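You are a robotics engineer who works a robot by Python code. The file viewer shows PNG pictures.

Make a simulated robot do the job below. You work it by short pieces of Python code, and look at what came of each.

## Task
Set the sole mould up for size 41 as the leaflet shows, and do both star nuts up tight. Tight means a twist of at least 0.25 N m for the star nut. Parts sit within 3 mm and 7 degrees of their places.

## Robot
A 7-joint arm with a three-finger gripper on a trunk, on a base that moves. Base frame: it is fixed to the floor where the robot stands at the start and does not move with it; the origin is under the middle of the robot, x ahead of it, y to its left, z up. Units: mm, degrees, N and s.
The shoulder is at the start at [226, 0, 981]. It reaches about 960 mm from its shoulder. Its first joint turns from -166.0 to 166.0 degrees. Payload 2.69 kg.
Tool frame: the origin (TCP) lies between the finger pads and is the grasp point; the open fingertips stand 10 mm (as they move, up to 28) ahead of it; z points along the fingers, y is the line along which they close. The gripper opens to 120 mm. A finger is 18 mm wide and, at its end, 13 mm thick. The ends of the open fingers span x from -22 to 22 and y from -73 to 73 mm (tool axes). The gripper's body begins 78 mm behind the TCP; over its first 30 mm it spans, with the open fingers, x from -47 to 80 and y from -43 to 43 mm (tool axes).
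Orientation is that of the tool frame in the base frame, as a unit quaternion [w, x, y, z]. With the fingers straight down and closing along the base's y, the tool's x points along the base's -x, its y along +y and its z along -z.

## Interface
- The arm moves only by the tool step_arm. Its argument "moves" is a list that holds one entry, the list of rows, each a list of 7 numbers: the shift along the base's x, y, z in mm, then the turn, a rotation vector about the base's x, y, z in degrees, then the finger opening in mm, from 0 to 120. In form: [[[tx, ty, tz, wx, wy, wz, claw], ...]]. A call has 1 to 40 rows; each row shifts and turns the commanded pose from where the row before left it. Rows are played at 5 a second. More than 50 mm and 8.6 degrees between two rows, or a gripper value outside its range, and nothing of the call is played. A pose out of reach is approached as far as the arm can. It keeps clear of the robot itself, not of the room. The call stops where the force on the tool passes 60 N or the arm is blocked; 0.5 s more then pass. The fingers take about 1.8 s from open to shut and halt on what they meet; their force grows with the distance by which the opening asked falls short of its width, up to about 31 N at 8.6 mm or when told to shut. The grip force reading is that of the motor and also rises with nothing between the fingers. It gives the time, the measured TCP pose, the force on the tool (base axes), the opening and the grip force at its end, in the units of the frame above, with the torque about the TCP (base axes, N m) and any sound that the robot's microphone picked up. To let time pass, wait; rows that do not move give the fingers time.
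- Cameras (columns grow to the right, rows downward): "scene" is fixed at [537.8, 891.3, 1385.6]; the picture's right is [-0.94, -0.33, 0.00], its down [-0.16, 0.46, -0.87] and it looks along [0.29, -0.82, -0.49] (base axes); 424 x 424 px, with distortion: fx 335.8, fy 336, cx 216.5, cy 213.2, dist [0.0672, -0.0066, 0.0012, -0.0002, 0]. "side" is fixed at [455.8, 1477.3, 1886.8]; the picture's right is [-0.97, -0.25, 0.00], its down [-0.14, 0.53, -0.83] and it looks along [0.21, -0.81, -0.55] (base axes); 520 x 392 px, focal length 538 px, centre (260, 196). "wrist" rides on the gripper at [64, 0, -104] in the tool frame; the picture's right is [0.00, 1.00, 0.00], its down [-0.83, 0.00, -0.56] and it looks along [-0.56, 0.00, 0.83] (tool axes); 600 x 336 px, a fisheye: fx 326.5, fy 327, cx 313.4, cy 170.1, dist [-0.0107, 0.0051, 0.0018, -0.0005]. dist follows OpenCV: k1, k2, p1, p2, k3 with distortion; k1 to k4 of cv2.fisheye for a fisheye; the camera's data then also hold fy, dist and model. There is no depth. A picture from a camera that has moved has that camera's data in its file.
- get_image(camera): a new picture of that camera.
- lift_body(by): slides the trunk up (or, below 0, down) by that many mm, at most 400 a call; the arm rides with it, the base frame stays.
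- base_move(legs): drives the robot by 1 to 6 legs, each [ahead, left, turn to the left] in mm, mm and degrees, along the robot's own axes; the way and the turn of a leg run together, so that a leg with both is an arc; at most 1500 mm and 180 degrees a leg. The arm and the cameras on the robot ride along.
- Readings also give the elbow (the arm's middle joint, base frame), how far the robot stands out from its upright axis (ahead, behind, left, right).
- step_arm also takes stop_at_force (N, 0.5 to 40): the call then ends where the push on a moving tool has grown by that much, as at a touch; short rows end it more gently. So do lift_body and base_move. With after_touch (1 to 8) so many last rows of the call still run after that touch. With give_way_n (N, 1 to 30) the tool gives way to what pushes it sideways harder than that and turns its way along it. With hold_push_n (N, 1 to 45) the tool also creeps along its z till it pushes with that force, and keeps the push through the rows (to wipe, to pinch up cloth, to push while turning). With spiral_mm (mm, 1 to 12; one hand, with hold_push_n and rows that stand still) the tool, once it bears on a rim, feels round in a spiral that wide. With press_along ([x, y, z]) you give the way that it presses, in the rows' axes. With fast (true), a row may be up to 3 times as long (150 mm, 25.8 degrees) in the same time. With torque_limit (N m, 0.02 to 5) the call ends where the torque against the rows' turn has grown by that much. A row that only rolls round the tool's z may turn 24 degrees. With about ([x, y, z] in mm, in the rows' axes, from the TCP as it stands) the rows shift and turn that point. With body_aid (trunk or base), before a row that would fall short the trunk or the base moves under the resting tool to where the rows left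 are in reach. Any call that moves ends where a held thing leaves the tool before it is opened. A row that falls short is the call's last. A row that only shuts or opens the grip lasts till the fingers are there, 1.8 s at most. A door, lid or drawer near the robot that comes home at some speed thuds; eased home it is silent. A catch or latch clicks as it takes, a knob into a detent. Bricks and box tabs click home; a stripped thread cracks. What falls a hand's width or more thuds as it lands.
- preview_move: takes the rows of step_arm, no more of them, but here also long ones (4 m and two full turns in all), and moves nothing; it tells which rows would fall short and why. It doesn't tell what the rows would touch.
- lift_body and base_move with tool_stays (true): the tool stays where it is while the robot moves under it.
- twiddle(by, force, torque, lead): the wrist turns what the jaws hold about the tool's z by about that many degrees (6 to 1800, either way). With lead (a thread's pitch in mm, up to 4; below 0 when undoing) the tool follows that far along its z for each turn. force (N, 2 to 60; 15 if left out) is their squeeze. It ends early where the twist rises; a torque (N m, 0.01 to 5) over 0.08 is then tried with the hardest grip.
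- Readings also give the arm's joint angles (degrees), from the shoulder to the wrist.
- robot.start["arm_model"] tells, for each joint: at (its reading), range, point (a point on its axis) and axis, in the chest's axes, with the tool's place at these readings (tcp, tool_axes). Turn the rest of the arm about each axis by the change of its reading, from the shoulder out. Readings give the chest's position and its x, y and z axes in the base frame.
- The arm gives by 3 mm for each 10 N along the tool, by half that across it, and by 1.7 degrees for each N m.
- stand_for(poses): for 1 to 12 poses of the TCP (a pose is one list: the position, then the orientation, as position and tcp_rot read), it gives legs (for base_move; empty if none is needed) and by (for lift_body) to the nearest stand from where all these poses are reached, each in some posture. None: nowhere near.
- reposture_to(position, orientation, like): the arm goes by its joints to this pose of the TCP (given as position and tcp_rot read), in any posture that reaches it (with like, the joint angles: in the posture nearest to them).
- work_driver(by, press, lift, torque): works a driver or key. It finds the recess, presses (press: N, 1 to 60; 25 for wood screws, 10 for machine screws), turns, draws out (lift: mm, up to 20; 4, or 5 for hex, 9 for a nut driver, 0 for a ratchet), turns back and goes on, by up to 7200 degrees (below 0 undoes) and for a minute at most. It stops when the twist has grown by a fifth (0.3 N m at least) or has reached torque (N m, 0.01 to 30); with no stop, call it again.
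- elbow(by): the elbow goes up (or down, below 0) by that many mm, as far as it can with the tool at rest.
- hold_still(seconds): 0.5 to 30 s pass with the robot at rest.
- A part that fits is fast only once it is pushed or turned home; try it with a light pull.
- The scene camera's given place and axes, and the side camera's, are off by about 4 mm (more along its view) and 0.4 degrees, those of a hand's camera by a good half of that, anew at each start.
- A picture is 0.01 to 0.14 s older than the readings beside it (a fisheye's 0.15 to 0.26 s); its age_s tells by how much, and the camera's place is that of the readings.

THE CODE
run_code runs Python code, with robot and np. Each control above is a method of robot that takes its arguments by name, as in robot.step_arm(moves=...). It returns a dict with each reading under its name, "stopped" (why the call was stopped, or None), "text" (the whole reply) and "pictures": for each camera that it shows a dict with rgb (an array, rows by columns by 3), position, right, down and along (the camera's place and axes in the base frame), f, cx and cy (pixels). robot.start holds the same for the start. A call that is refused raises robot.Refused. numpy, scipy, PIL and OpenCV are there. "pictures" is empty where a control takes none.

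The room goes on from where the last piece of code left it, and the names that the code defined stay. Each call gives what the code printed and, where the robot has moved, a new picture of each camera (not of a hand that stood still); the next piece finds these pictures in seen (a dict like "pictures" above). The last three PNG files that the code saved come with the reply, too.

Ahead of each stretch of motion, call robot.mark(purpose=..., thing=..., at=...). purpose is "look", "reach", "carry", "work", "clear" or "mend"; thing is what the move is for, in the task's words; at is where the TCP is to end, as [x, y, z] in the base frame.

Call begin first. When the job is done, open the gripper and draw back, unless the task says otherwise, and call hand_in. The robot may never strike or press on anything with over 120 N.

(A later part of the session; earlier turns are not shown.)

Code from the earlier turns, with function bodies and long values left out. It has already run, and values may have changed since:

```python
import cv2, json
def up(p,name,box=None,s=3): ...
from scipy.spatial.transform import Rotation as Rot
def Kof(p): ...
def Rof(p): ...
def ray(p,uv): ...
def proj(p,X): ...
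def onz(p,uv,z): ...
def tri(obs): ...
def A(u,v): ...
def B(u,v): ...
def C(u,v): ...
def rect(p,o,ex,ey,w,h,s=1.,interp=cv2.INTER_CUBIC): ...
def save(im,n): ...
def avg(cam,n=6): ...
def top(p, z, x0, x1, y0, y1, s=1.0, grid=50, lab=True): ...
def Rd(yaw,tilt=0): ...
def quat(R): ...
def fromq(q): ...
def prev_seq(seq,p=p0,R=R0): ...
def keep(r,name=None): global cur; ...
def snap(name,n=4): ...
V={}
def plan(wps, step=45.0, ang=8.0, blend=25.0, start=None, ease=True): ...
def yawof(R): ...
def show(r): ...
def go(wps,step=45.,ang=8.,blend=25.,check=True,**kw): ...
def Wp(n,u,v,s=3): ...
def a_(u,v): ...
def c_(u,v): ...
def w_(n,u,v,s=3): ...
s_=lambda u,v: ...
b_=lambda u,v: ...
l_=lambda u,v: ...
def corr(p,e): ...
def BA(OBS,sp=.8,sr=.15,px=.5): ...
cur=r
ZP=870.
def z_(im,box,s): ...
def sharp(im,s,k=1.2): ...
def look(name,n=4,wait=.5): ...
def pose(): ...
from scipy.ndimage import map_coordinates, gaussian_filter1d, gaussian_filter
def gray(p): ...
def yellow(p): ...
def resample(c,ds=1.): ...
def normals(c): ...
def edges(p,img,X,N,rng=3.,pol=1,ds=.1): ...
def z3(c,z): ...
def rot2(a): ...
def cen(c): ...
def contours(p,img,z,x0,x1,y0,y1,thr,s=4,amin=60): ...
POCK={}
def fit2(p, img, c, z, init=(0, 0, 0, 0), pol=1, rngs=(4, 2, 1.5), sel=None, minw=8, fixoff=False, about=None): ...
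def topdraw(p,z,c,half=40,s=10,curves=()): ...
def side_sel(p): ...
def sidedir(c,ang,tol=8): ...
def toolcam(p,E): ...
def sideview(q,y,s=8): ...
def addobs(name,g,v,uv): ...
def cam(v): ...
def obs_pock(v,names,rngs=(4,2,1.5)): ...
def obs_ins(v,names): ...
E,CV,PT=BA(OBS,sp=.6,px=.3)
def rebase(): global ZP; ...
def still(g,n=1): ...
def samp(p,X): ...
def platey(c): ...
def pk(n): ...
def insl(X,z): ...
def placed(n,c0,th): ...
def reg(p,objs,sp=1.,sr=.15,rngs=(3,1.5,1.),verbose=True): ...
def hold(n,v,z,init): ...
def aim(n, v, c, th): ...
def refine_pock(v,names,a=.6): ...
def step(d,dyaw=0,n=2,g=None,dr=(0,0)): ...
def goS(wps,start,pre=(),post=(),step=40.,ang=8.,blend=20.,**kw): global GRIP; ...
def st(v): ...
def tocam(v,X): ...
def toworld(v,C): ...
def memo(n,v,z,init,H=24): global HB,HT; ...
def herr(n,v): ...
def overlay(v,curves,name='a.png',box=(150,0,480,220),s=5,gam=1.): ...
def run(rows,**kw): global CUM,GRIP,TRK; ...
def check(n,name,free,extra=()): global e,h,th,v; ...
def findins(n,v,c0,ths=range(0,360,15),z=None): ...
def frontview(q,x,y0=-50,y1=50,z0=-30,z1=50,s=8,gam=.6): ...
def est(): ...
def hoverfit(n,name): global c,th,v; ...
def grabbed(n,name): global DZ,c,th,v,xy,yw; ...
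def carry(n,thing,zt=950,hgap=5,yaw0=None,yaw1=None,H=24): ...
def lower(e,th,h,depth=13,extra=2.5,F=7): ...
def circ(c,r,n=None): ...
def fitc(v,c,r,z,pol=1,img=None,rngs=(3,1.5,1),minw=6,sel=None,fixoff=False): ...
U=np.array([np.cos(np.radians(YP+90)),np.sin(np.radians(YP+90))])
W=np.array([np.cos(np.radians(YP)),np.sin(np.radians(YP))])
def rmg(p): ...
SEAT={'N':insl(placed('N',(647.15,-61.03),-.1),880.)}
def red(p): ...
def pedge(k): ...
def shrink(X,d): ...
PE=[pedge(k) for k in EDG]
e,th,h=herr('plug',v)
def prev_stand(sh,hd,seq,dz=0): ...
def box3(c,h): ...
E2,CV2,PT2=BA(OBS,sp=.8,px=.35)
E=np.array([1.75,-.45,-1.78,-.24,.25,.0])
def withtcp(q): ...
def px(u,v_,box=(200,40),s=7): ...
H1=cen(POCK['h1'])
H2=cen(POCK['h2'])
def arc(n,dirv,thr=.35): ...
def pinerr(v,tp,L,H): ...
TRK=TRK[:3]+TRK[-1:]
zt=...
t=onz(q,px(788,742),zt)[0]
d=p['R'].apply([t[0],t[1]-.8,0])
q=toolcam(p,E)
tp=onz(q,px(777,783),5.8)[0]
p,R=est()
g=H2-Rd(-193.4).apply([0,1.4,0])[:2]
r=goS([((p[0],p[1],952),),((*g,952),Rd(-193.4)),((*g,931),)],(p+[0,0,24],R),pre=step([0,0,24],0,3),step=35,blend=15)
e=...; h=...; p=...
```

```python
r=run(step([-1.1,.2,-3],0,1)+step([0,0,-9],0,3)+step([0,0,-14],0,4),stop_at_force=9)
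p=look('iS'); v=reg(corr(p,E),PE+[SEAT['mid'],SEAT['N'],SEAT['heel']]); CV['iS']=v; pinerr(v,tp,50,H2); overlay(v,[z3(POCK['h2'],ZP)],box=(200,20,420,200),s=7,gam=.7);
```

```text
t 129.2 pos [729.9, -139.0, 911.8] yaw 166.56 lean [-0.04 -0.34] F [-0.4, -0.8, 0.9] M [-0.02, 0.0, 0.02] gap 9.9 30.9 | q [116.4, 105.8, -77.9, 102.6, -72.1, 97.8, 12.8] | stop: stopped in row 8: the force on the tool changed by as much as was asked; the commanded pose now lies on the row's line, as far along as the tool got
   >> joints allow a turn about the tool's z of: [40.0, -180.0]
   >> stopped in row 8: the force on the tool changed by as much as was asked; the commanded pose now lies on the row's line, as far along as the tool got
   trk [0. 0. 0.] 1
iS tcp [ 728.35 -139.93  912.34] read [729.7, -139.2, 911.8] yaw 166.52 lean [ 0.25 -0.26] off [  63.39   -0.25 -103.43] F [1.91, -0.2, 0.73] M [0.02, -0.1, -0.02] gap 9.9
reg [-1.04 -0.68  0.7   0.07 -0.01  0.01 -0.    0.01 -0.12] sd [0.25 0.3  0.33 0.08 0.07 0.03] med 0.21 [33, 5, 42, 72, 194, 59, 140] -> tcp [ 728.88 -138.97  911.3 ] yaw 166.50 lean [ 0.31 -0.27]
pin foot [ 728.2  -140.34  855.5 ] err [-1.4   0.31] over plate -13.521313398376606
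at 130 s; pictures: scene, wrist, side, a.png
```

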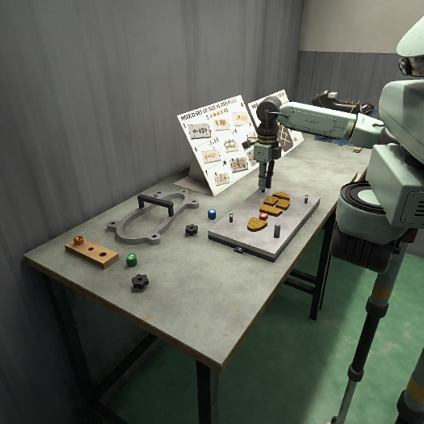

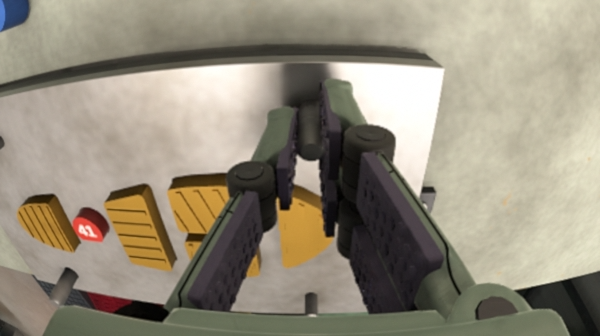

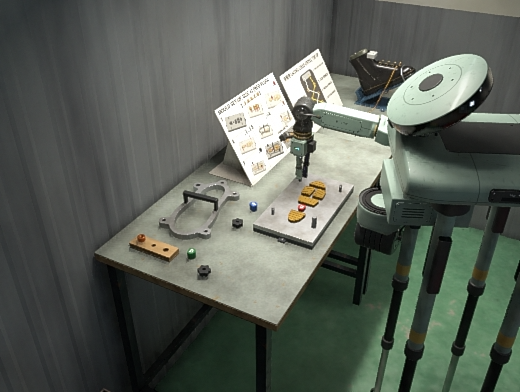

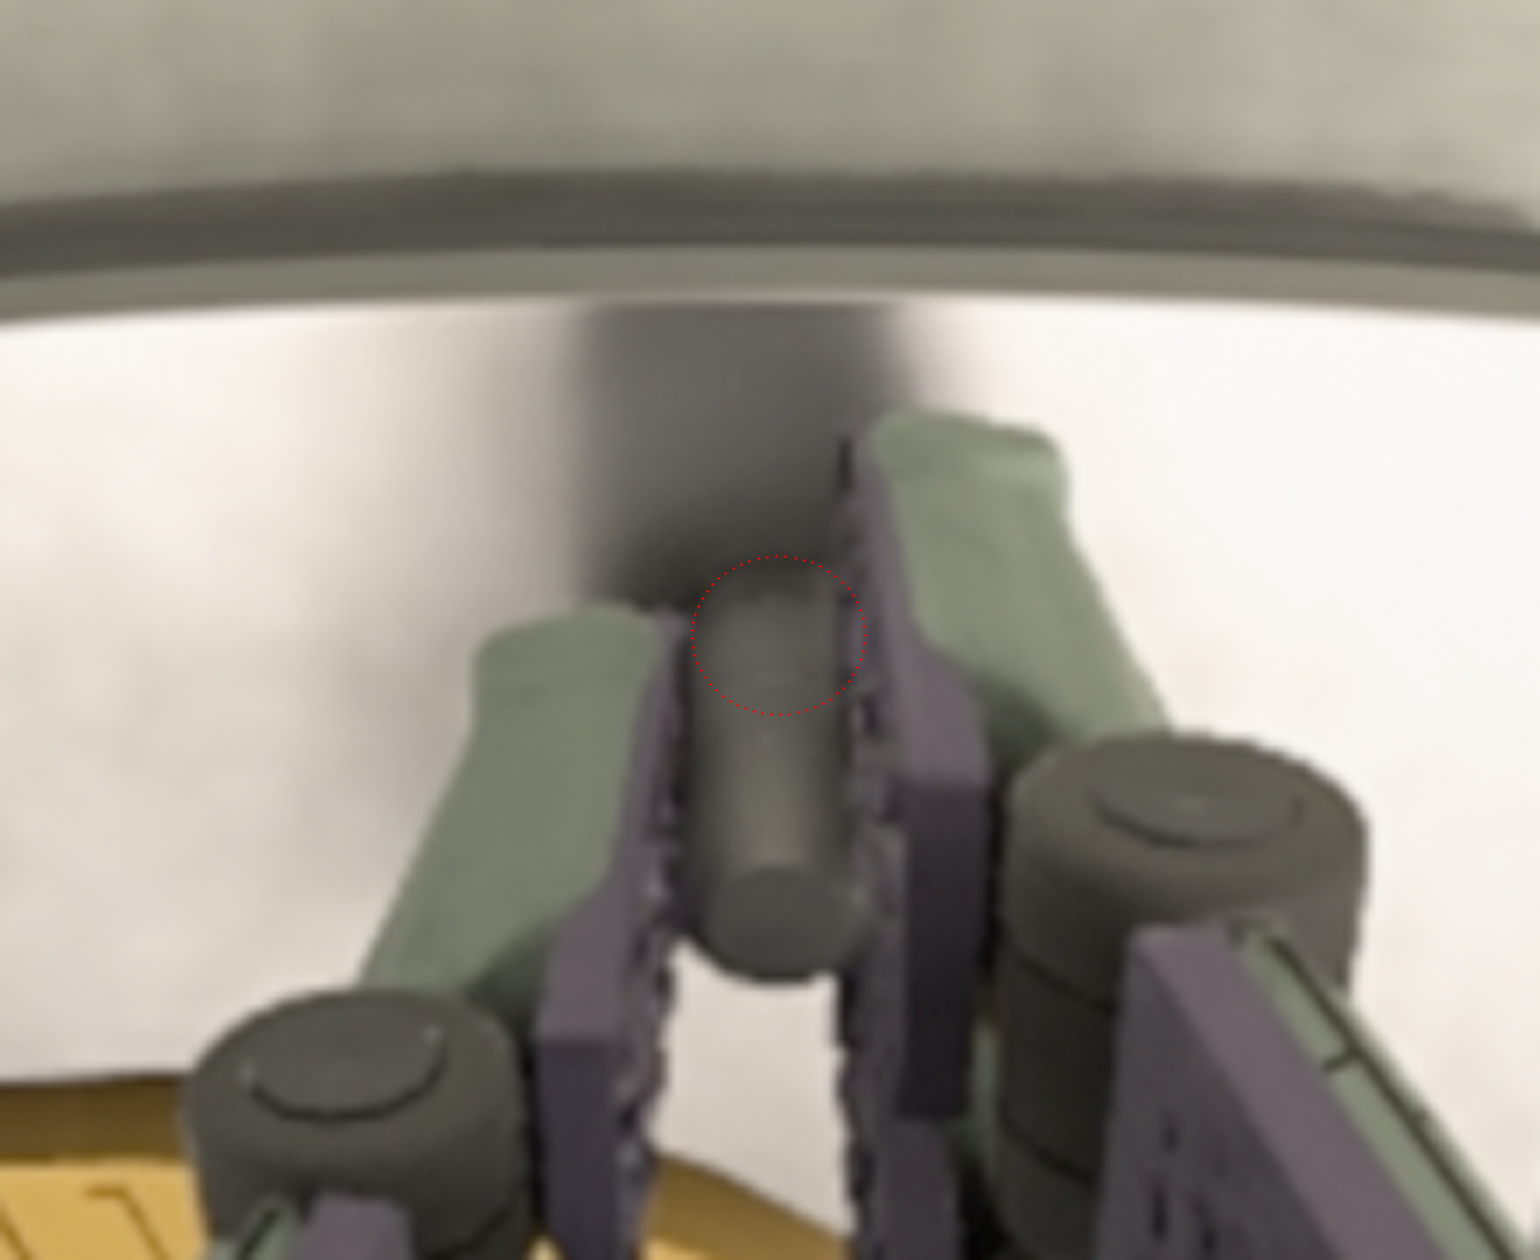

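```python
ZG=859.1
a=top(CV2['b1'],ZG,900,1160,-110,280,3.4,20); b=top(CV2['mv1'],ZG,900,1160,-110,280,3.4,20)
save(np.vstack([a,b]),'a.png')
def T(*obs): return tri([(CV2[n] if n in CV2 else cam(n),uv) for n,uv in obs])
print('near end top',T(w_('mv1',730,322),w_('b1',821,738),a_(648,495),c_(507,638)))
print('far end top',T(w_('b1',806,881),a_(517,460),c_(377,604)))
ims=[]
for k in ['mv1','b1','scene']: ims.append(top(CV2[k],909,940,1110,60,140,6,10))
save(np.hstack(ims),'b.png')
ex=np.array([np.cos(np.radians(-8.3)),np.sin(np.radians(-8.3)),0])
im=rect(CV2['scene'],np.array([1022,98,930])-90*ex,ex,[0,0,-1],180,100,8).copy()
for k in range(0,100,10): cv2.line(im,(0,k*8),(1440,k*8),(0,200,200),1); cv2.putText(im,str(930-k),(2,k*8-2),0,.5,(255,0,255),1)
save(im,'c.png')
```

```text
near end top (array([960. ,  96.9, 903.8]), [array([ 0.3, -0.1]), array([ 0.1, -0.2]), array([-0.3, -0.1]), array([ 0.2, -0. ])])
far end top (array([1081.1,   79.1,  905.4]), [array([ 0. , -0.1]), array([ 0.1, -0.2]), array([-0.1,  0.1])])
at 130 s; pictures: a.png, b.png, c.png
```

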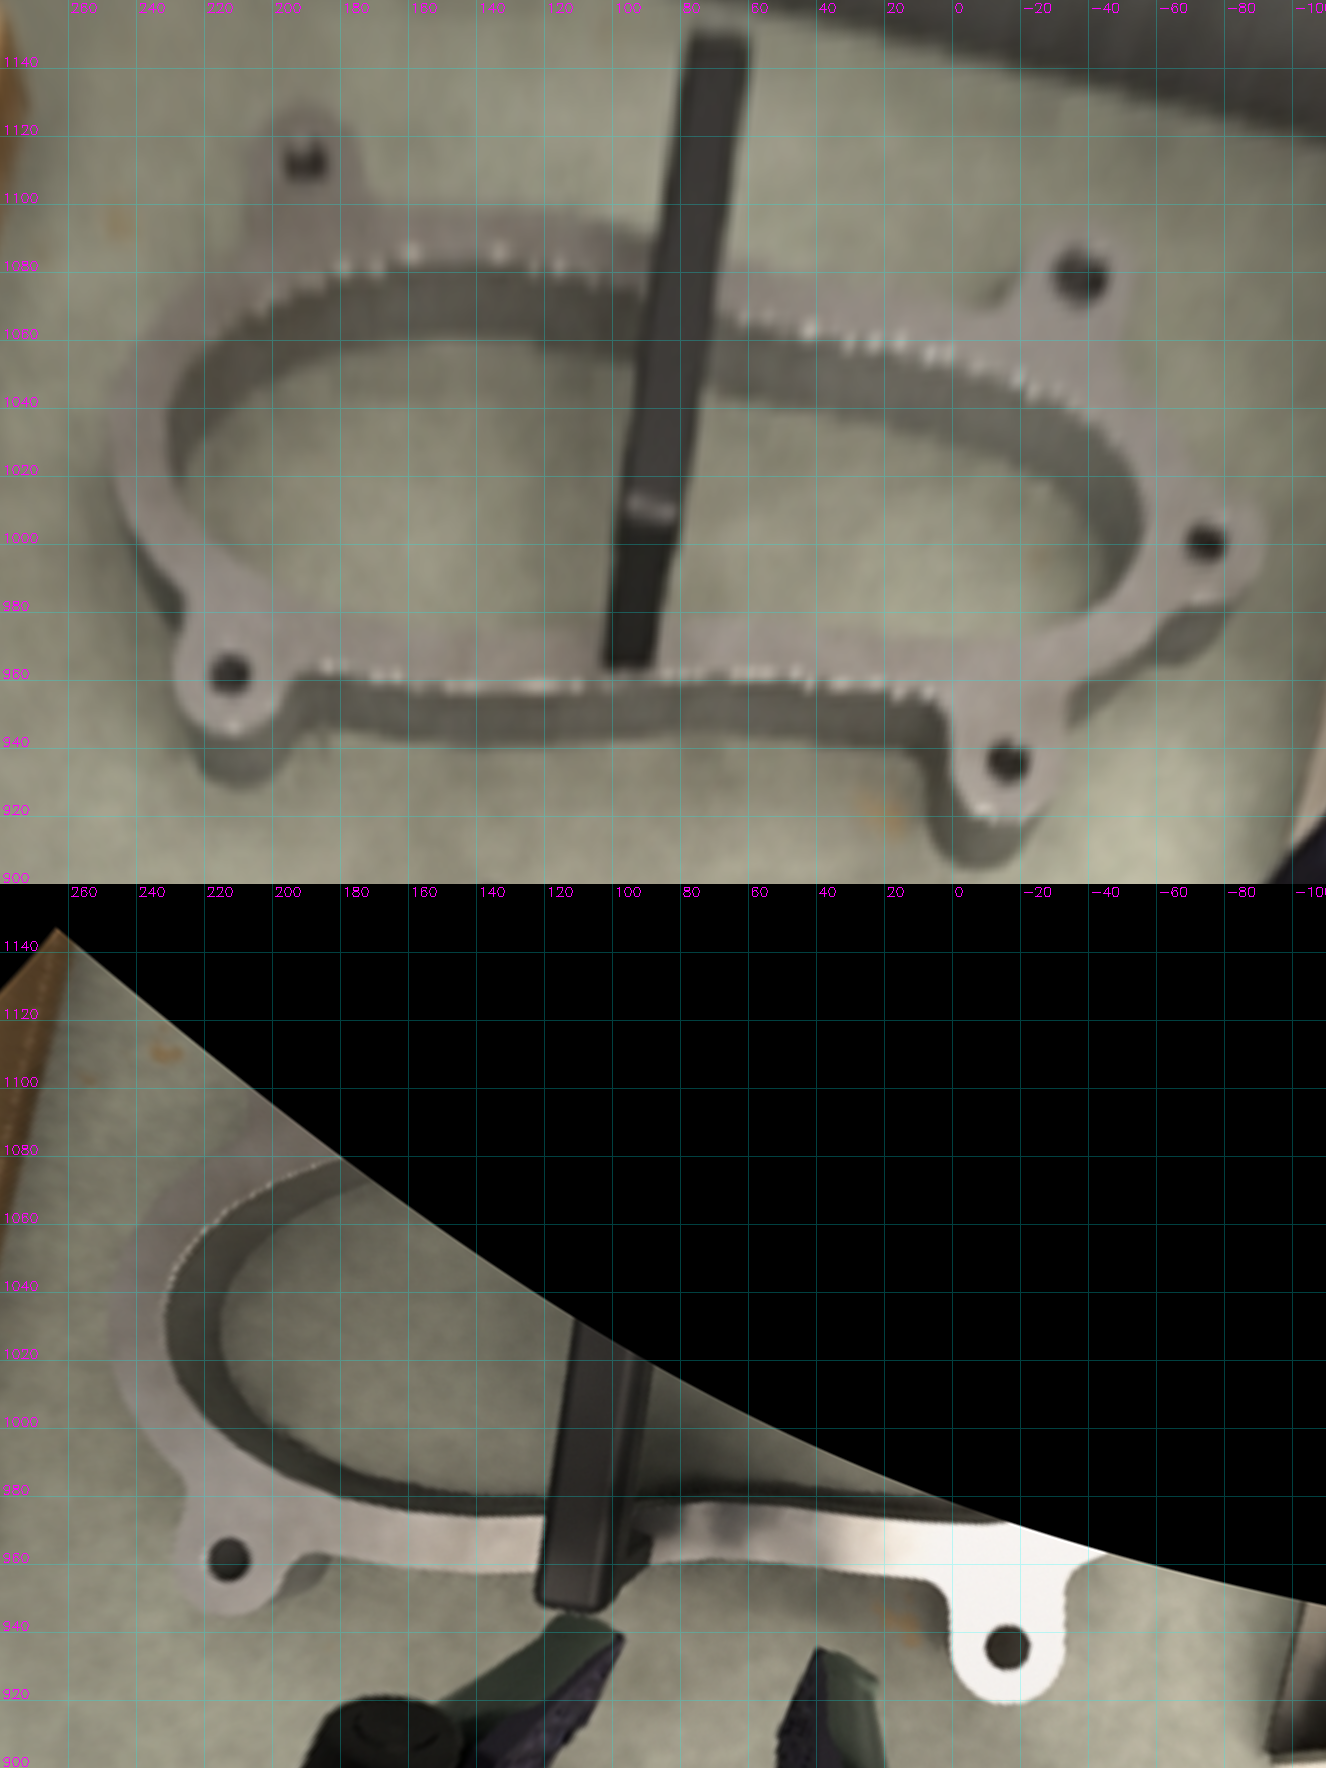

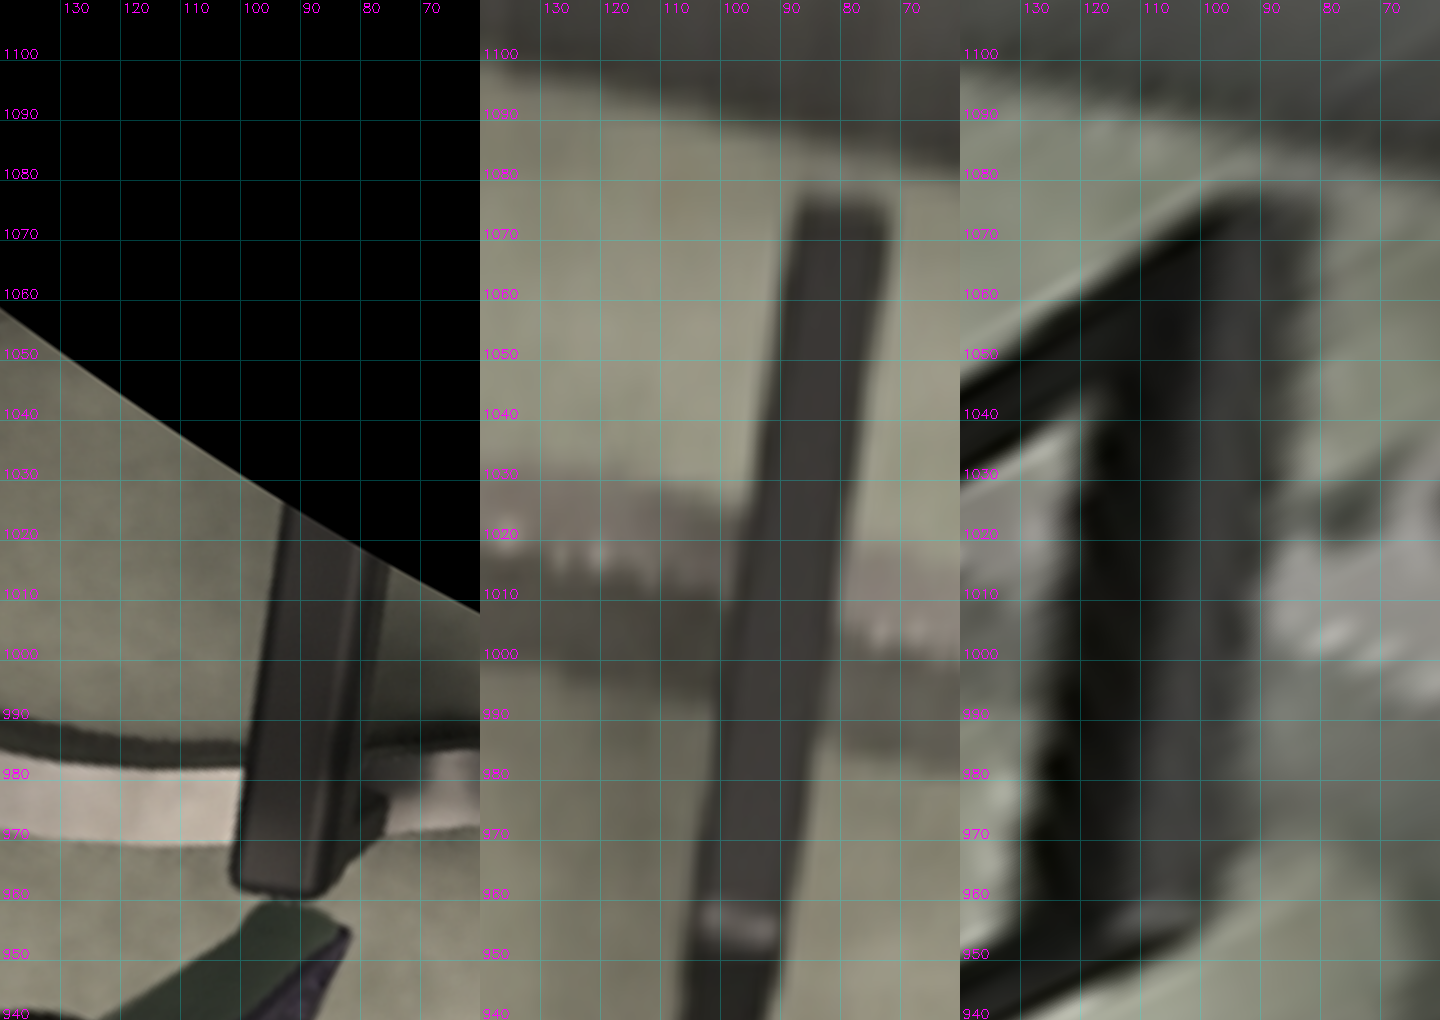

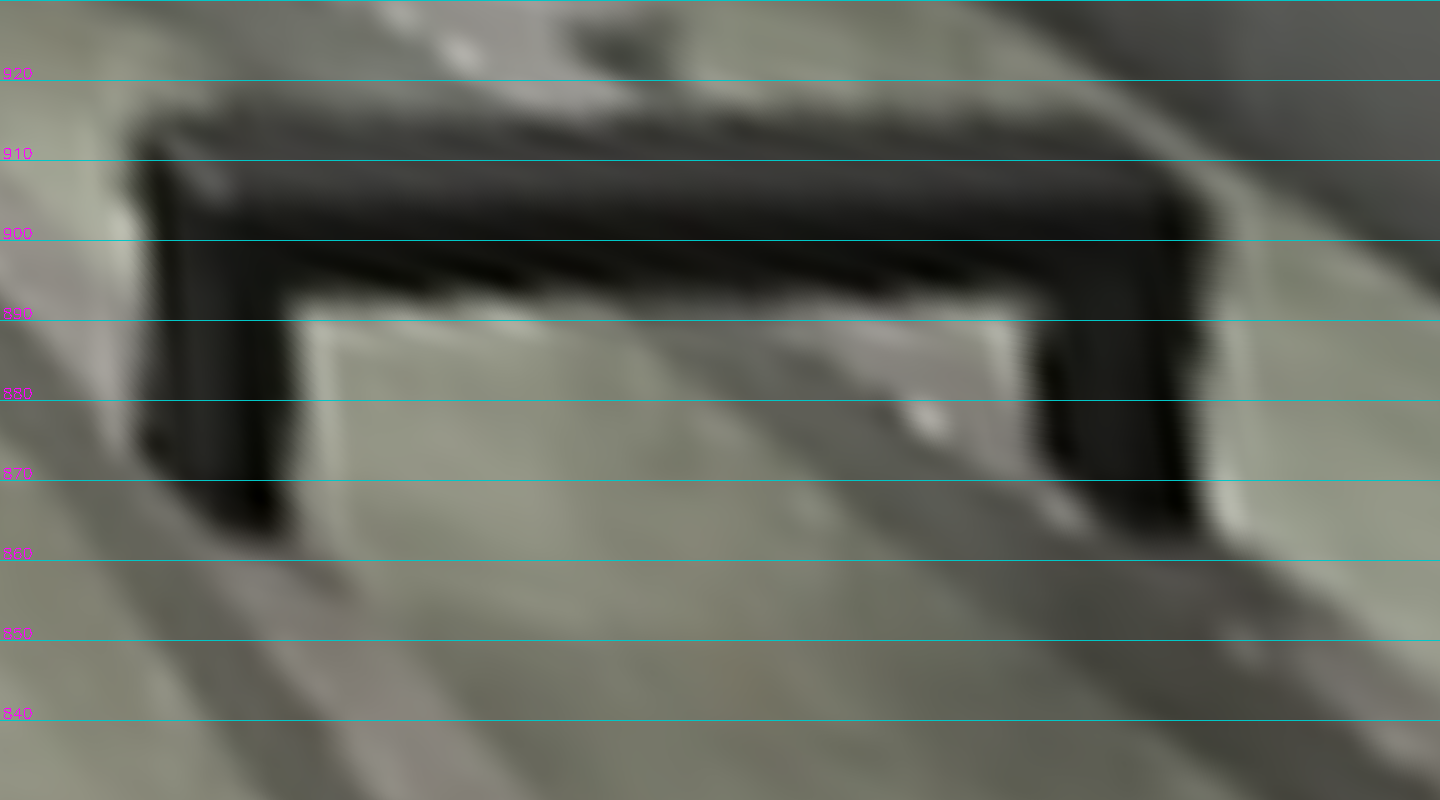

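```python
HC=np.array([1020.3,88.0])
robot.mark(purpose='clear',thing='thin guide pin',at=[730,-140,911])
run(still(25))
robot.mark(purpose='reach',thing='mould ring by its handle',at=[1020,88,912])
p,R=est()
print(prev_seq([((*HC,912),Rd(-188.3)),((*HC,995),Rd(-188.3)),((860,110,995),Rd(-100)),((680,-10,995),Rd(-13.4)),((680,-10,935),Rd(-13.4))],p,R))
r=goS([((p[0],p[1],938),),((p[0],p[1],955),),((*HC,955),Rd(-188.3),34),((*HC,938),),((*HC,912.5),)],(p,R),step=36,blend=15)
if r: p=look('hR'); up(p,'a.png')
```

```text
t 130.6 pos [727.7, -141.5, 912.2] yaw 166.92 lean [ 0.2  -0.25] F [0.2, 0.4, -0.1] M [0.02, 0.04, 0.0] gap 24.7 0.1 | q [116.6, 105.7, -77.8, 102.6, -72.2, 97.8, 12.2] | stop: None
   >> mean force: [0.78, -0.02, -0.06]
   >> joints allow a turn about the tool's z of: [40.0, -180.0]
   trk [-1.1  -1.25  0.2 ] 2
every row is in reach
t 133.7 pos [1023.2, 88.3, 911.8] yaw 171.40 lean [-0.14 -0.33] F [-0.6, 0.5, 0.4] M [0.01, -0.01, -0.01] gap 34.0 0.1 | q [61.4, 109.1, -90.2, 70.6, -72.2, 96.3, 28.9] | stop: None
   >> joints allow a turn about the tool's z of: [150.0, -200.0]
   trk [ 1.8   0.18 -0.4 ] 3
hR tcp [1023.05   87.78  912.08] read [1023.1, 88.5, 912.3] yaw 171.54 lean [-0.12 -0.23] off [  63.39   -0.23 -103.42] F [0.26, -0.24, 0.12] M [0.01, -0.01, -0.03] gap 34.0
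at 134 s; pictures: scene, wrist, side, a.png
```

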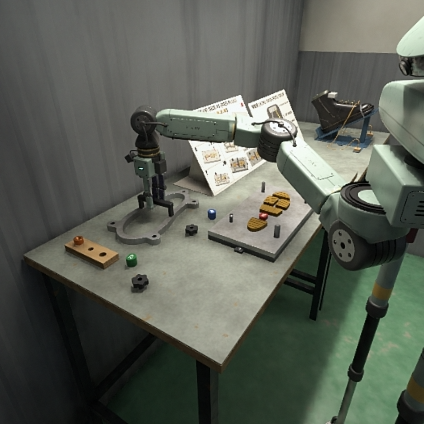

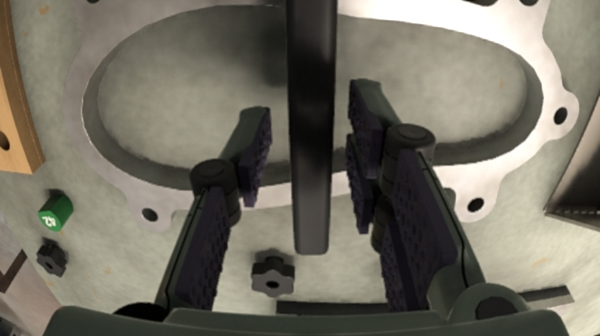

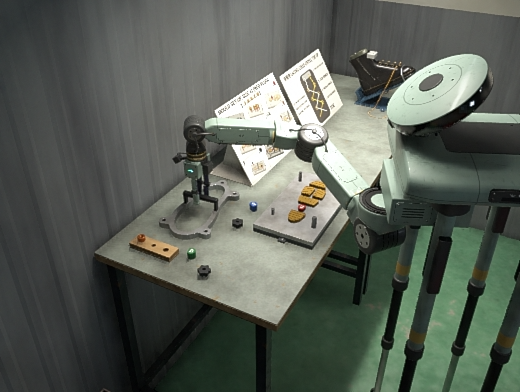

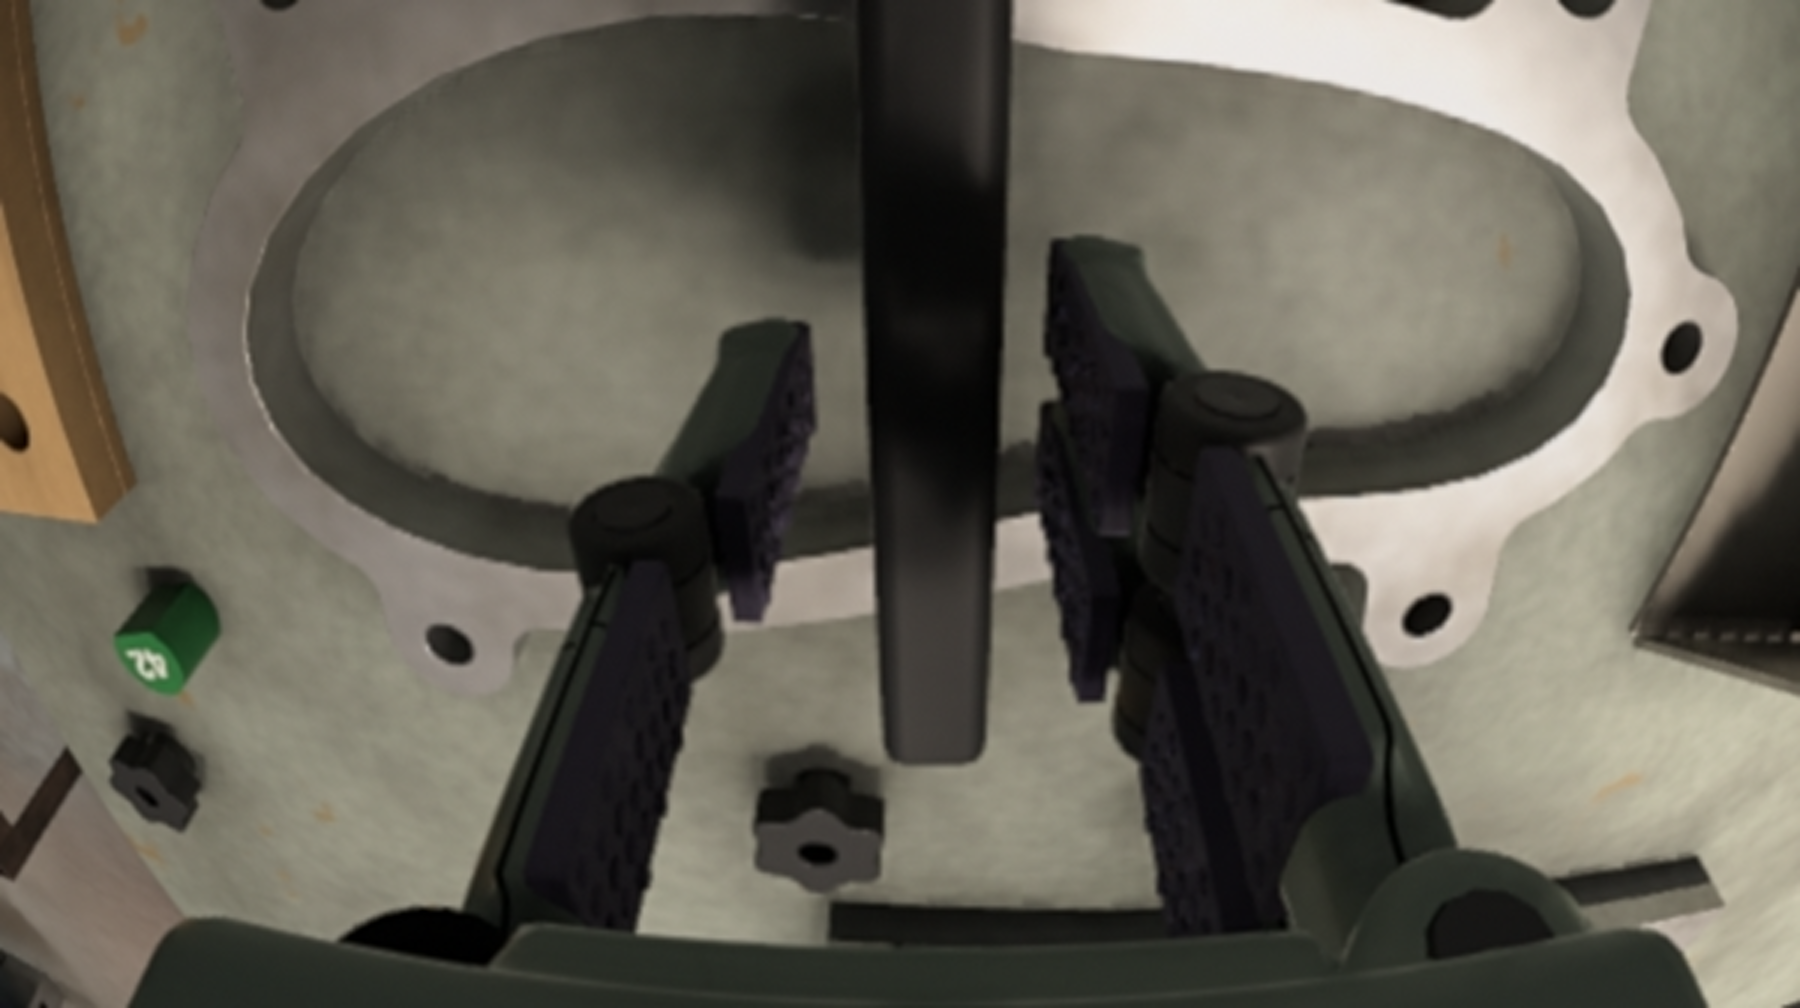

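```python
q=toolcam(p,E); print([onz(q,w_('hR',u_,v_)[1],9)[0] for u_,v_ in [(858,20),(1012,20),(883,730),(986,730)]])
k=corr(V['hR'],E)
RH={n:PT2[n][:2].copy() for n in ['rh1','rh2','rh3','rh4','rh5']}; RR=dict(rh1=6.3,rh2=6.5,rh3=6.3,rh4=8.3,rh5=6.5)
for n in ['rh1','rh2','rh3']: print(n,RH[n],fitc(k,RH[n],RR[n],ZG))
for kk in ['hS','gS']:
    for n in ['rh1','rh5']: print(kk,n,RH[n],fitc(corr(V[kk],E),RH[n],RR[n],ZG))
r=run(step([-3,-.5,0],.1,1,g=24)+still(24)+still(0))
p=look('gR'); k=corr(p,E)
for n in ['rh1','rh2','rh3']: print(n,RH[n],fitc(k,RH[n],RR[n],ZG))
```

```text
[array([54.49, -7.24,  9.  ]), array([54.57, 10.03,  9.  ]), array([-56.12,  -6.9 ,   9.  ]), array([-56.05,  10.43,   9.  ])]
rh1 [961.17 212.48] [960.86 211.47   6.26   0.14  60.  ]
rh2 [935.42 -16.2 ] [936.21 -17.06   6.4    0.18  60.  ]
rh3 [999.03 -73.9 ] [1000.49  -74.83    6.22    0.12   60.  ]
hS rh1 [961.17 212.48] [962.38 213.19   6.13   0.26  60.  ]
hS rh5 [1112.68  189.6 ] [1112.04  191.46    6.59    0.07   60.  ]
gS rh1 [961.17 212.48] [958.97 211.64   6.21   0.18  60.  ]
gS rh5 [1112.68  189.6 ] [1110.21  189.53    6.66    0.06   60.  ]
t 135.4 pos [1017.9, 87.9, 913.1] yaw 171.51 lean [-0.11  0.01] F [0.1, -0.3, -0.7] M [0.04, 0.02, -0.01] gap 18.2 30.6 | q [62.3, 109.1, -89.9, 71.8, -71.8, 96.2, 29.2] | stop: None
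   >> mean force: [-0.22, -0.01, 0.34]
   >> joints allow a turn about the tool's z of: [150.0, -200.0]
   trk [-0.38  0.21  0.68] 4
gR tcp [1018.88   86.95  914.3 ] read [1017.9, 87.9, 913.1] yaw 171.55 lean [-0.15 -0.09] off [  63.42   -0.21 -103.45] F [-0.05, 0.08, -0.09] M [0.13, -0.03, 0.07] gap 18.2
rh1 [961.17 212.48] [959.77 212.64   6.29   0.14  60.  ]
rh2 [935.42 -16.2 ] [934.11 -18.7    6.42   0.18  60.  ]
rh3 [999.03 -73.9 ] [999.08 -77.59   6.34   0.09  60.  ]
at 136 s; pictures: scene, wrist, side
```

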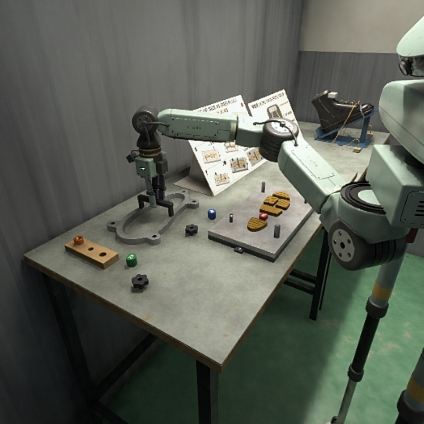

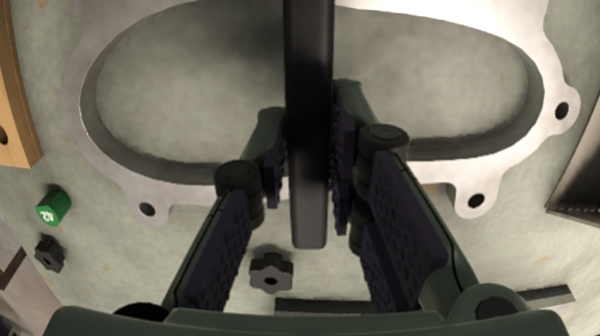

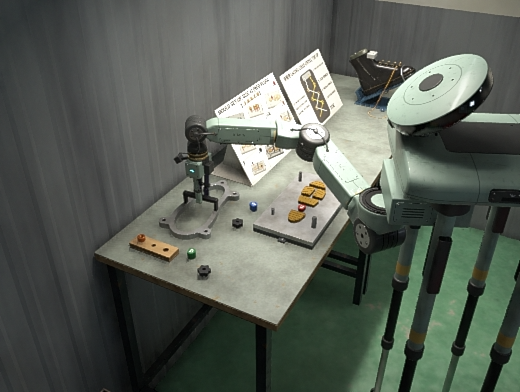

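```python
def cylfit(views,c,r,z0,z1,rng=2.,fixr=False):
    c=np.array(c,float)
    for it in range(3):
        A_=[];b_=[];info=[]
        for q in views:
            d=c-q['position'][:2]; dist=np.linalg.norm(np.r_[d,q['position'][2]-z0]); d/=np.linalg.norm(d); n=np.array([-d[1],d[0]]); zs=np.linspace(z0,z1,12); o=[]
            for sg in (1,-1):
                X=np.array([list(c+sg*r*n)+[z] for z in zs]); N=np.tile(np.r_[sg*n,0],(12,1)); dd,w=edges(q,gray(q),X,N,rng if it==0 else 1.2,1)
                if (w>8).sum()>=5: m=np.median(dd[w>8]); A_.append(np.r_[sg*n,0 if fixr else 1]*150/dist); b_.append(m*150/dist); o.append(round(float(m),2))
            info.append(o)
        s=np.linalg.lstsq(np.vstack([A_,1e-2*np.eye(3)]),np.r_[b_,0,0,0],rcond=None)[0]; c=c+s[:2]; r+=s[2]
    print('cyl',c,round(r,2),'u,w',round(c@U,2),round(c@W,2),info); return c,r
S1,_=cylfit([CV[k] for k in ['oF','iF','oM','iM','oS']]+[CV2['mv1'],CV2['hM'],CV2['b1']],(774.7,85.2),5,872,885)
S2,_=cylfit([CV[k] for k in ['oS','iS','oM','iM','oH']]+[CV2['hF'],CV2['start']],31.6*U+589.5*W,5,872,884)
def ringhole(c,r,z): X=circ(c,r,60); return dict(X=z3(X,z),N=z3(normals(X),0),ch=gray,pol=1,ok=lambda p,X,N:np.ones(len(X),bool),minw=6,grp=0)
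k=reg(corr(V['hR'],E),[ringhole(RH['rh1'],6.25,ZG),ringhole(RH['rh2']+[0,-.15],6.4,ZG)])
RM={}
for n in RH: f=fitc(k,RH[n],RR[n],ZG,fixoff=n in('rh4','rh5')); RM[n]=f[:2]; print(n,RH[n],f)
def rigid(a,b):
    a=np.array(a);b=np.array(b); a0=a-a.mean(0);b0=b-b.mean(0); t=np.degrees(np.arctan2((a0[:,0]*b0[:,1]-a0[:,1]*b0[:,0]).sum(),(a0*b0).sum())); return t,b.mean(0)-rot2(t)@a.mean(0)
tr,tt=rigid([RM['rh1'],RM['rh2'],RM['rh4'],RM['rh5']],[H2,S1,H1,S2]); print(tr,[(rot2(tr)@RM[n]+tt-g) for n,g in [('rh1',H2),('rh2',S1),('rh4',H1),('rh5',S2)]],rot2(tr)@RM['rh3']+tt,rot2(tr)@HC+tt)
KR=k
```

```text
cyl [774.67  85.03] 4.84 u,w 261.6 734.11 [[0.0, 0.0], [0.0, 0.0], [0.0, 0.25], [-0.05, 0.2], [0.3, -0.3], [-0.45, 0.2], [0.0, -0.1], [-0.15, -0.35]]
cyl [ 582.11 -105.54] 4.78 u,w 31.72 590.75 [[0.0, 0.3], [-0.2, -0.1], [0.0], [0.0], [0.15, -0.1], [0.1, -0.05], [-0.45, 0.1]]
reg [-0.64  0.19 -0.15 -0.02 -0.05  0.18  0.03  0.    0.  ] sd [0.58 0.48 0.22 0.13 0.12 0.05] med 0.12 [60, 60] -> tcp [1023.02   88.54  912.29] yaw 171.36 lean [-0.15 -0.29]
rh1 [961.17 212.48] [961.11 212.47   6.26   0.14  60.  ]
rh2 [935.42 -16.2 ] [935.5  -16.33   6.41   0.17  60.  ]
rh3 [999.03 -73.9 ] [999.74 -74.47   6.23   0.11  60.  ]
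rh4 [1078.79  -37.47] [1078.79  -37.47    8.3     0.      0.  ]
rh5 [1112.68  189.6 ] [1112.68  189.6     6.5     0.      0.  ]
175.15923470663165 [array([ 0.81, -0.24]), array([ 0.56, -0.09]), array([-0.56,  0.1 ]), array([-0.81,  0.23])] [716.13 148.29] [681.93 -11.87]
at 136 s; pictures: none, as the robot has not moved
```

```python
tr,tt=rigid([RM['rh1'],RM['rh2']],[H2,S1]); BH=rot2(tr)@RM['rh3']+tt; print(tr,BH)
inv=lambda X:(np.array(X)-tt)@rot2(tr)
RM['rh4']=inv(H1);RM['rh5']=inv(S2)
pts=[(840,20),(700,16),(560,34),(440,78),(340,150),(275,230),(246,330),(262,410),(330,495),(440,550),(570,572),(800,560),(1020,517),(1320,496),(1450,484),(1560,436),(1615,360),(1630,290),(1612,222),(1560,160),(1450,108),(1300,76),(1100,53)]
c=resample(onz(KR,[w_('hR',*a)[1] for a in pts],ZG)[:,:2],2.); c=gaussian_filter1d(c,2,axis=0,mode='wrap')
for it in range(2):
    N=normals(c); d,w=edges(KR,gray(KR),z3(c,ZG),z3(N,0),3,1); uv=proj(KR,z3(c,ZG))*3
    ok=(w>6)&~((uv[:,0]>560)&(uv[:,0]<1330)&(uv[:,1]>300))&~((uv[:,0]>840)&(uv[:,0]<1030))
    c=c+N*np.where(ok,d,0)[:,None]
    if it==0: c=gaussian_filter1d(c,1,axis=0,mode='wrap')
RIN=dict(X=z3(c,ZG)[ok],N=z3(N,0)[ok],ch=gray,pol=1,ok=lambda p,X,N:np.ones(len(X),bool),minw=6,grp=1); print(ok.sum())
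RING=[ringhole(RM[n],r_,ZG) for n,r_ in [('rh1',6.26),('rh2',6.41),('rh3',6.23)]]+[RIN]
KG=reg(corr(V['gR'],E),RING,sr=.3)
xy=rot2(tr)@KG['tcp'][:2]+tt; yw=(yawof(KG['R'])+tr+180)%360-180; DZ=KG['tcp'][2]-ZG; print(xy,yw,DZ)
robot.mark(purpose='carry',thing='mould ring onto the guide pins and studs',at=[float(xy[0]),float(xy[1]),float(888+DZ)])
r=run(step([0,0,4],0,1)+step([0,0,14],0,2))
p=look('lR'); q=dict(KG); q['rgb']=p['rgb']; KL=reg(q,RING,sp=2,sr=1,rngs=(5,3,1.5,1)); overlay(KL,[o['X'] for o in RING],box=(0,0,600,336),s=3);
```

```text
175.0916183546641 [715.65 148.5 ]
221
reg [-0.64 -0.9   1.65 -0.04 -0.14  0.04  0.01  0.02  0.  ] sd [0.54 0.38 0.12 0.11 0.11 0.03] med 0.13 [60, 60, 60, 215] -> tcp [1018.76   87.9   912.47] yaw 171.44 lean [-0.18  0.01]
[682.81 -11.65] -13.468769725498305 53.37072625709686
t 137.0 pos [1017.8, 88.5, 929.2] yaw 171.51 lean [-0.23  0.02] F [0.3, -0.4, -9.6] M [0.06, -0.01, -0.01] gap 18.2 31.2 | q [62.0, 110.3, -89.1, 70.6, -70.9, 97.6, 28.8] | stop: None
   >> joints allow a turn about the tool's z of: [150.0, -200.0]
   trk [-0.38  0.65 -0.98] 5
lR tcp [1018.19   88.04  927.99] read [1018.0, 88.6, 928.7] yaw 171.54 lean [-0.3  -0.05] off [  63.42   -0.2  -103.43] F [0.28, 0.28, -9.7] M [0.05, 0.05, -0.03] gap 18.2
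reg [-0.07 -0.09  0.04 -0.03  0.02 -0.01  0.   -0.01  0.  ] sd [0.67 0.43 0.13 0.13 0.13 0.03] med 0.13 [60, 60, 60, 215] -> tcp [1018.75   87.94  912.44] yaw 171.46 lean [-0.2  0. ]
at 137 s; pictures: scene, wrist, side, a.png
```

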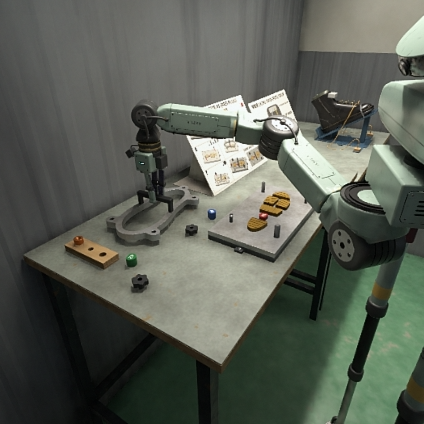

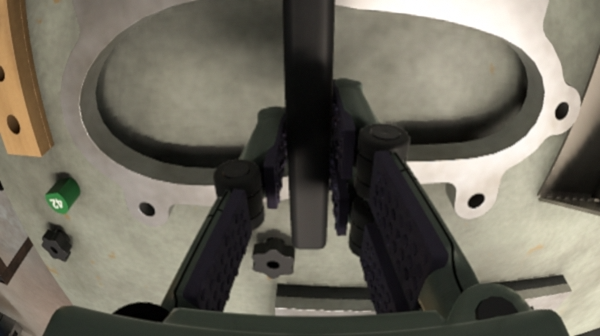

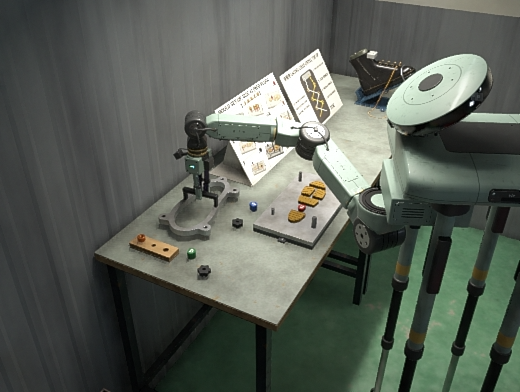

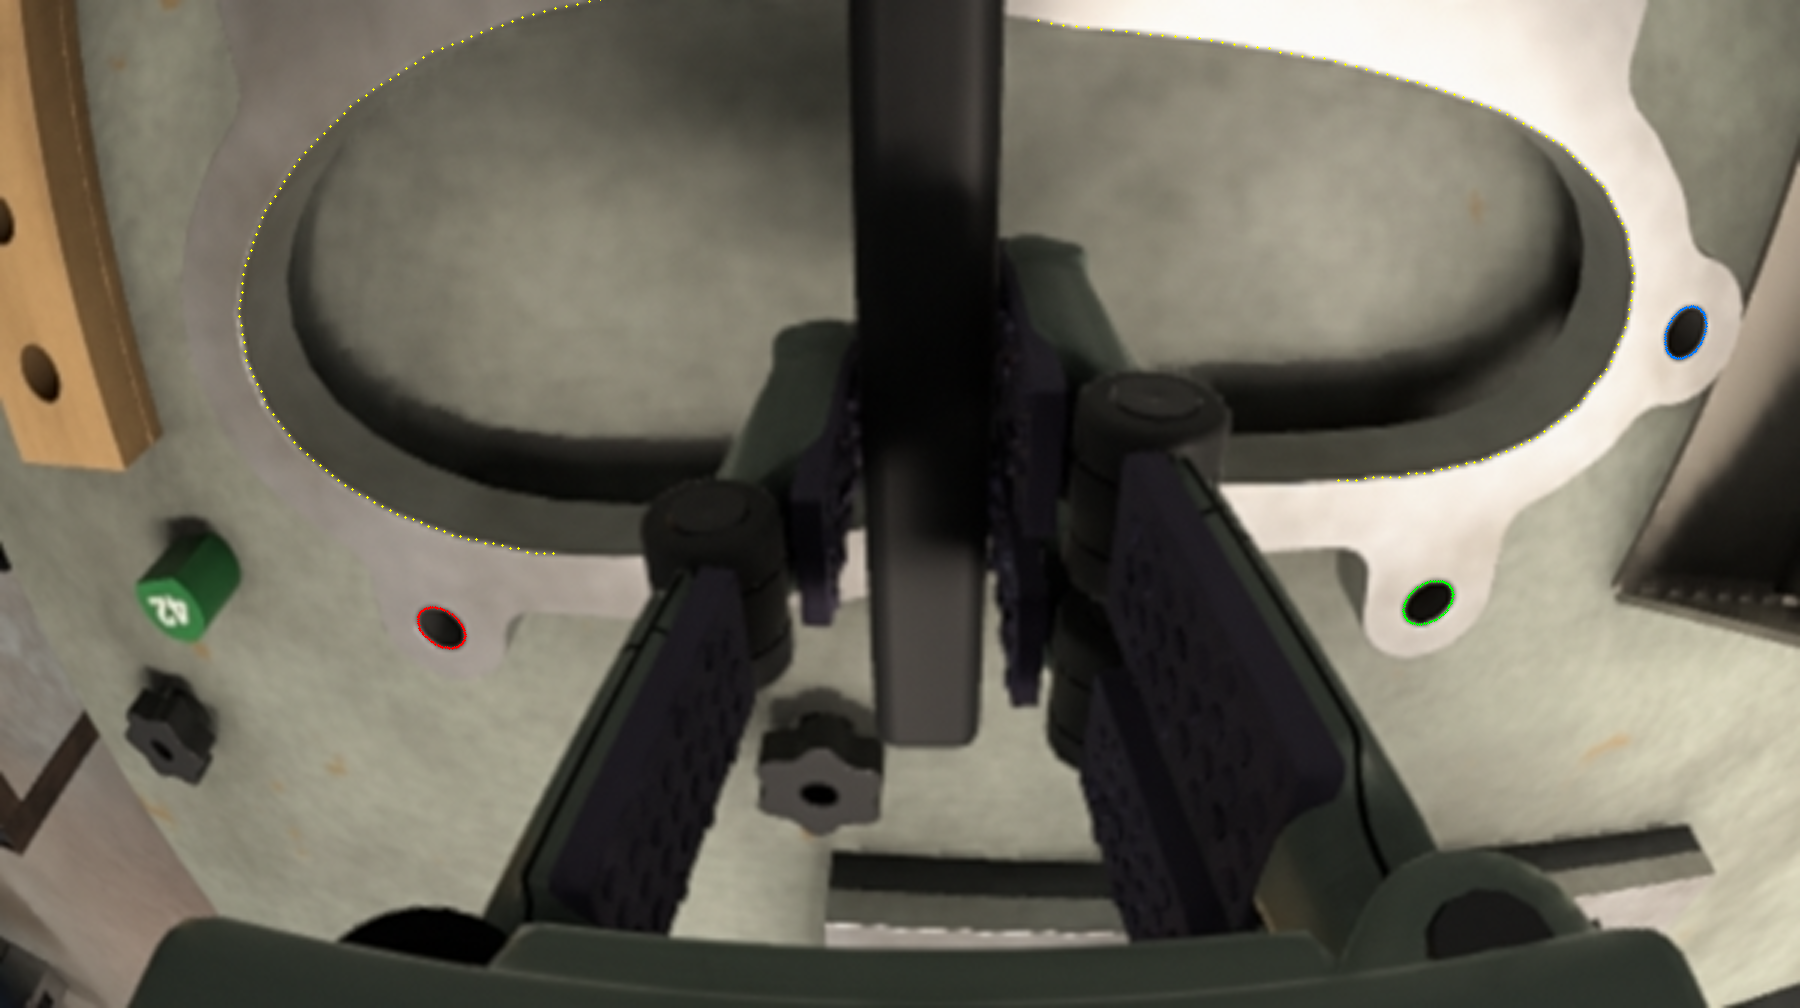

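```python
p,R=pose(); p=(p+np.array(cur['position']))/2
Rf=Rot.from_rotvec([0,-.18,0],degrees=True)*Rd(yw)
r=goS([((1015,90,985),Rd(-186)),((960,105,997),Rd(-160)),((850,105,997),Rd(-100)),((*xy,997),Rf),((*xy,986),)],(p,R),step=30,ang=7,blend=30)
def ringcheck(name):
    global v,KL,e,th,h
    p=look(name); q=dict(KG); q['rgb']=p['rgb']; KL=reg(q,RING,sp=1,sr=.5,rngs=(2,1.5,1))
    v=reg(corr(p,E),PE+[SEAT['mid'],SEAT['N'],SEAT['heel']]); CV[name]=v
    Bt=toworld(v,tocam(KL,z3(np.array([RM[n] for n in ['rh1','rh4','rh2','rh5']]),ZG-19))); G=np.array([H2,H1,S1,S2])
    th,_=rigid(G,Bt[:,:2]); e=(Bt[:,:2]-G).mean(0); h=Bt[:,2]-ZP; print('hole errors',(Bt[:,:2]-G).round(2).tolist(),'mean',e,'turn %.2f'%th,'over plate',h)
    overlay(v,[z3(circ(H2,5.8),905.5),z3(circ(H1,7.8),904.5),z3(circ(S1,5),895),np.vstack([SEAT[k]['X'] for k in SEAT])],box=(0,0,600,336),s=3)
if r: ringcheck('oR')
```

```text
t 143.5 pos [680.6, -10.8, 989.0] yaw -13.55 lean [0.03 0.23] F [0.6, -0.4, -9.0] M [-0.02, -0.02, 0.0] gap 18.2 31.4 | q [118.7, 104.3, -57.9, 119.0, -60.3, 109.3, -146.6] | stop: None
   >> joints allow a turn about the tool's z of: [0.0, -20.0]
   trk [-1.91  1.1   0.97] 6
oR tcp [680.36 -11.55 988.14] read [680.5, -10.9, 988.8] yaw -13.64 lean [-0.02  0.11] off [  63.42   -0.21 -103.42] F [-0.17, 0.28, -9.17] M [-0.02, -0.03, 0.02] gap 18.2
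reg [-0.56  0.31 -0.16  0.06  0.34  0.09  0.04  0.06  0.  ] sd [0.6  0.42 0.13 0.12 0.12 0.03] med 0.17 [60, 60, 60, 214] -> tcp [1018.66   87.74  912.73] yaw 171.55 lean [-0.16 -0.33]
reg [ 0.44  0.26  0.45 -0.05  0.01 -0.1  -0.    0.06 -0.07] sd [0.36 0.48 0.32 0.11 0.09 0.1 ] med 0.22 [15, 23, 0, 14, 25, 5, 183] -> tcp [681.02 -11.23 987.98] yaw -13.54 lean [0.02 0.05]
hole errors [[-2.54, -0.27], [-1.69, 0.08], [-1.79, -0.33], [-2.42, 0.26]] mean [-2.11 -0.06] turn -0.19 over plate [46.78 45.87 45.61 47.05]
at 144 s; pictures: scene, wrist, side, a.png
```

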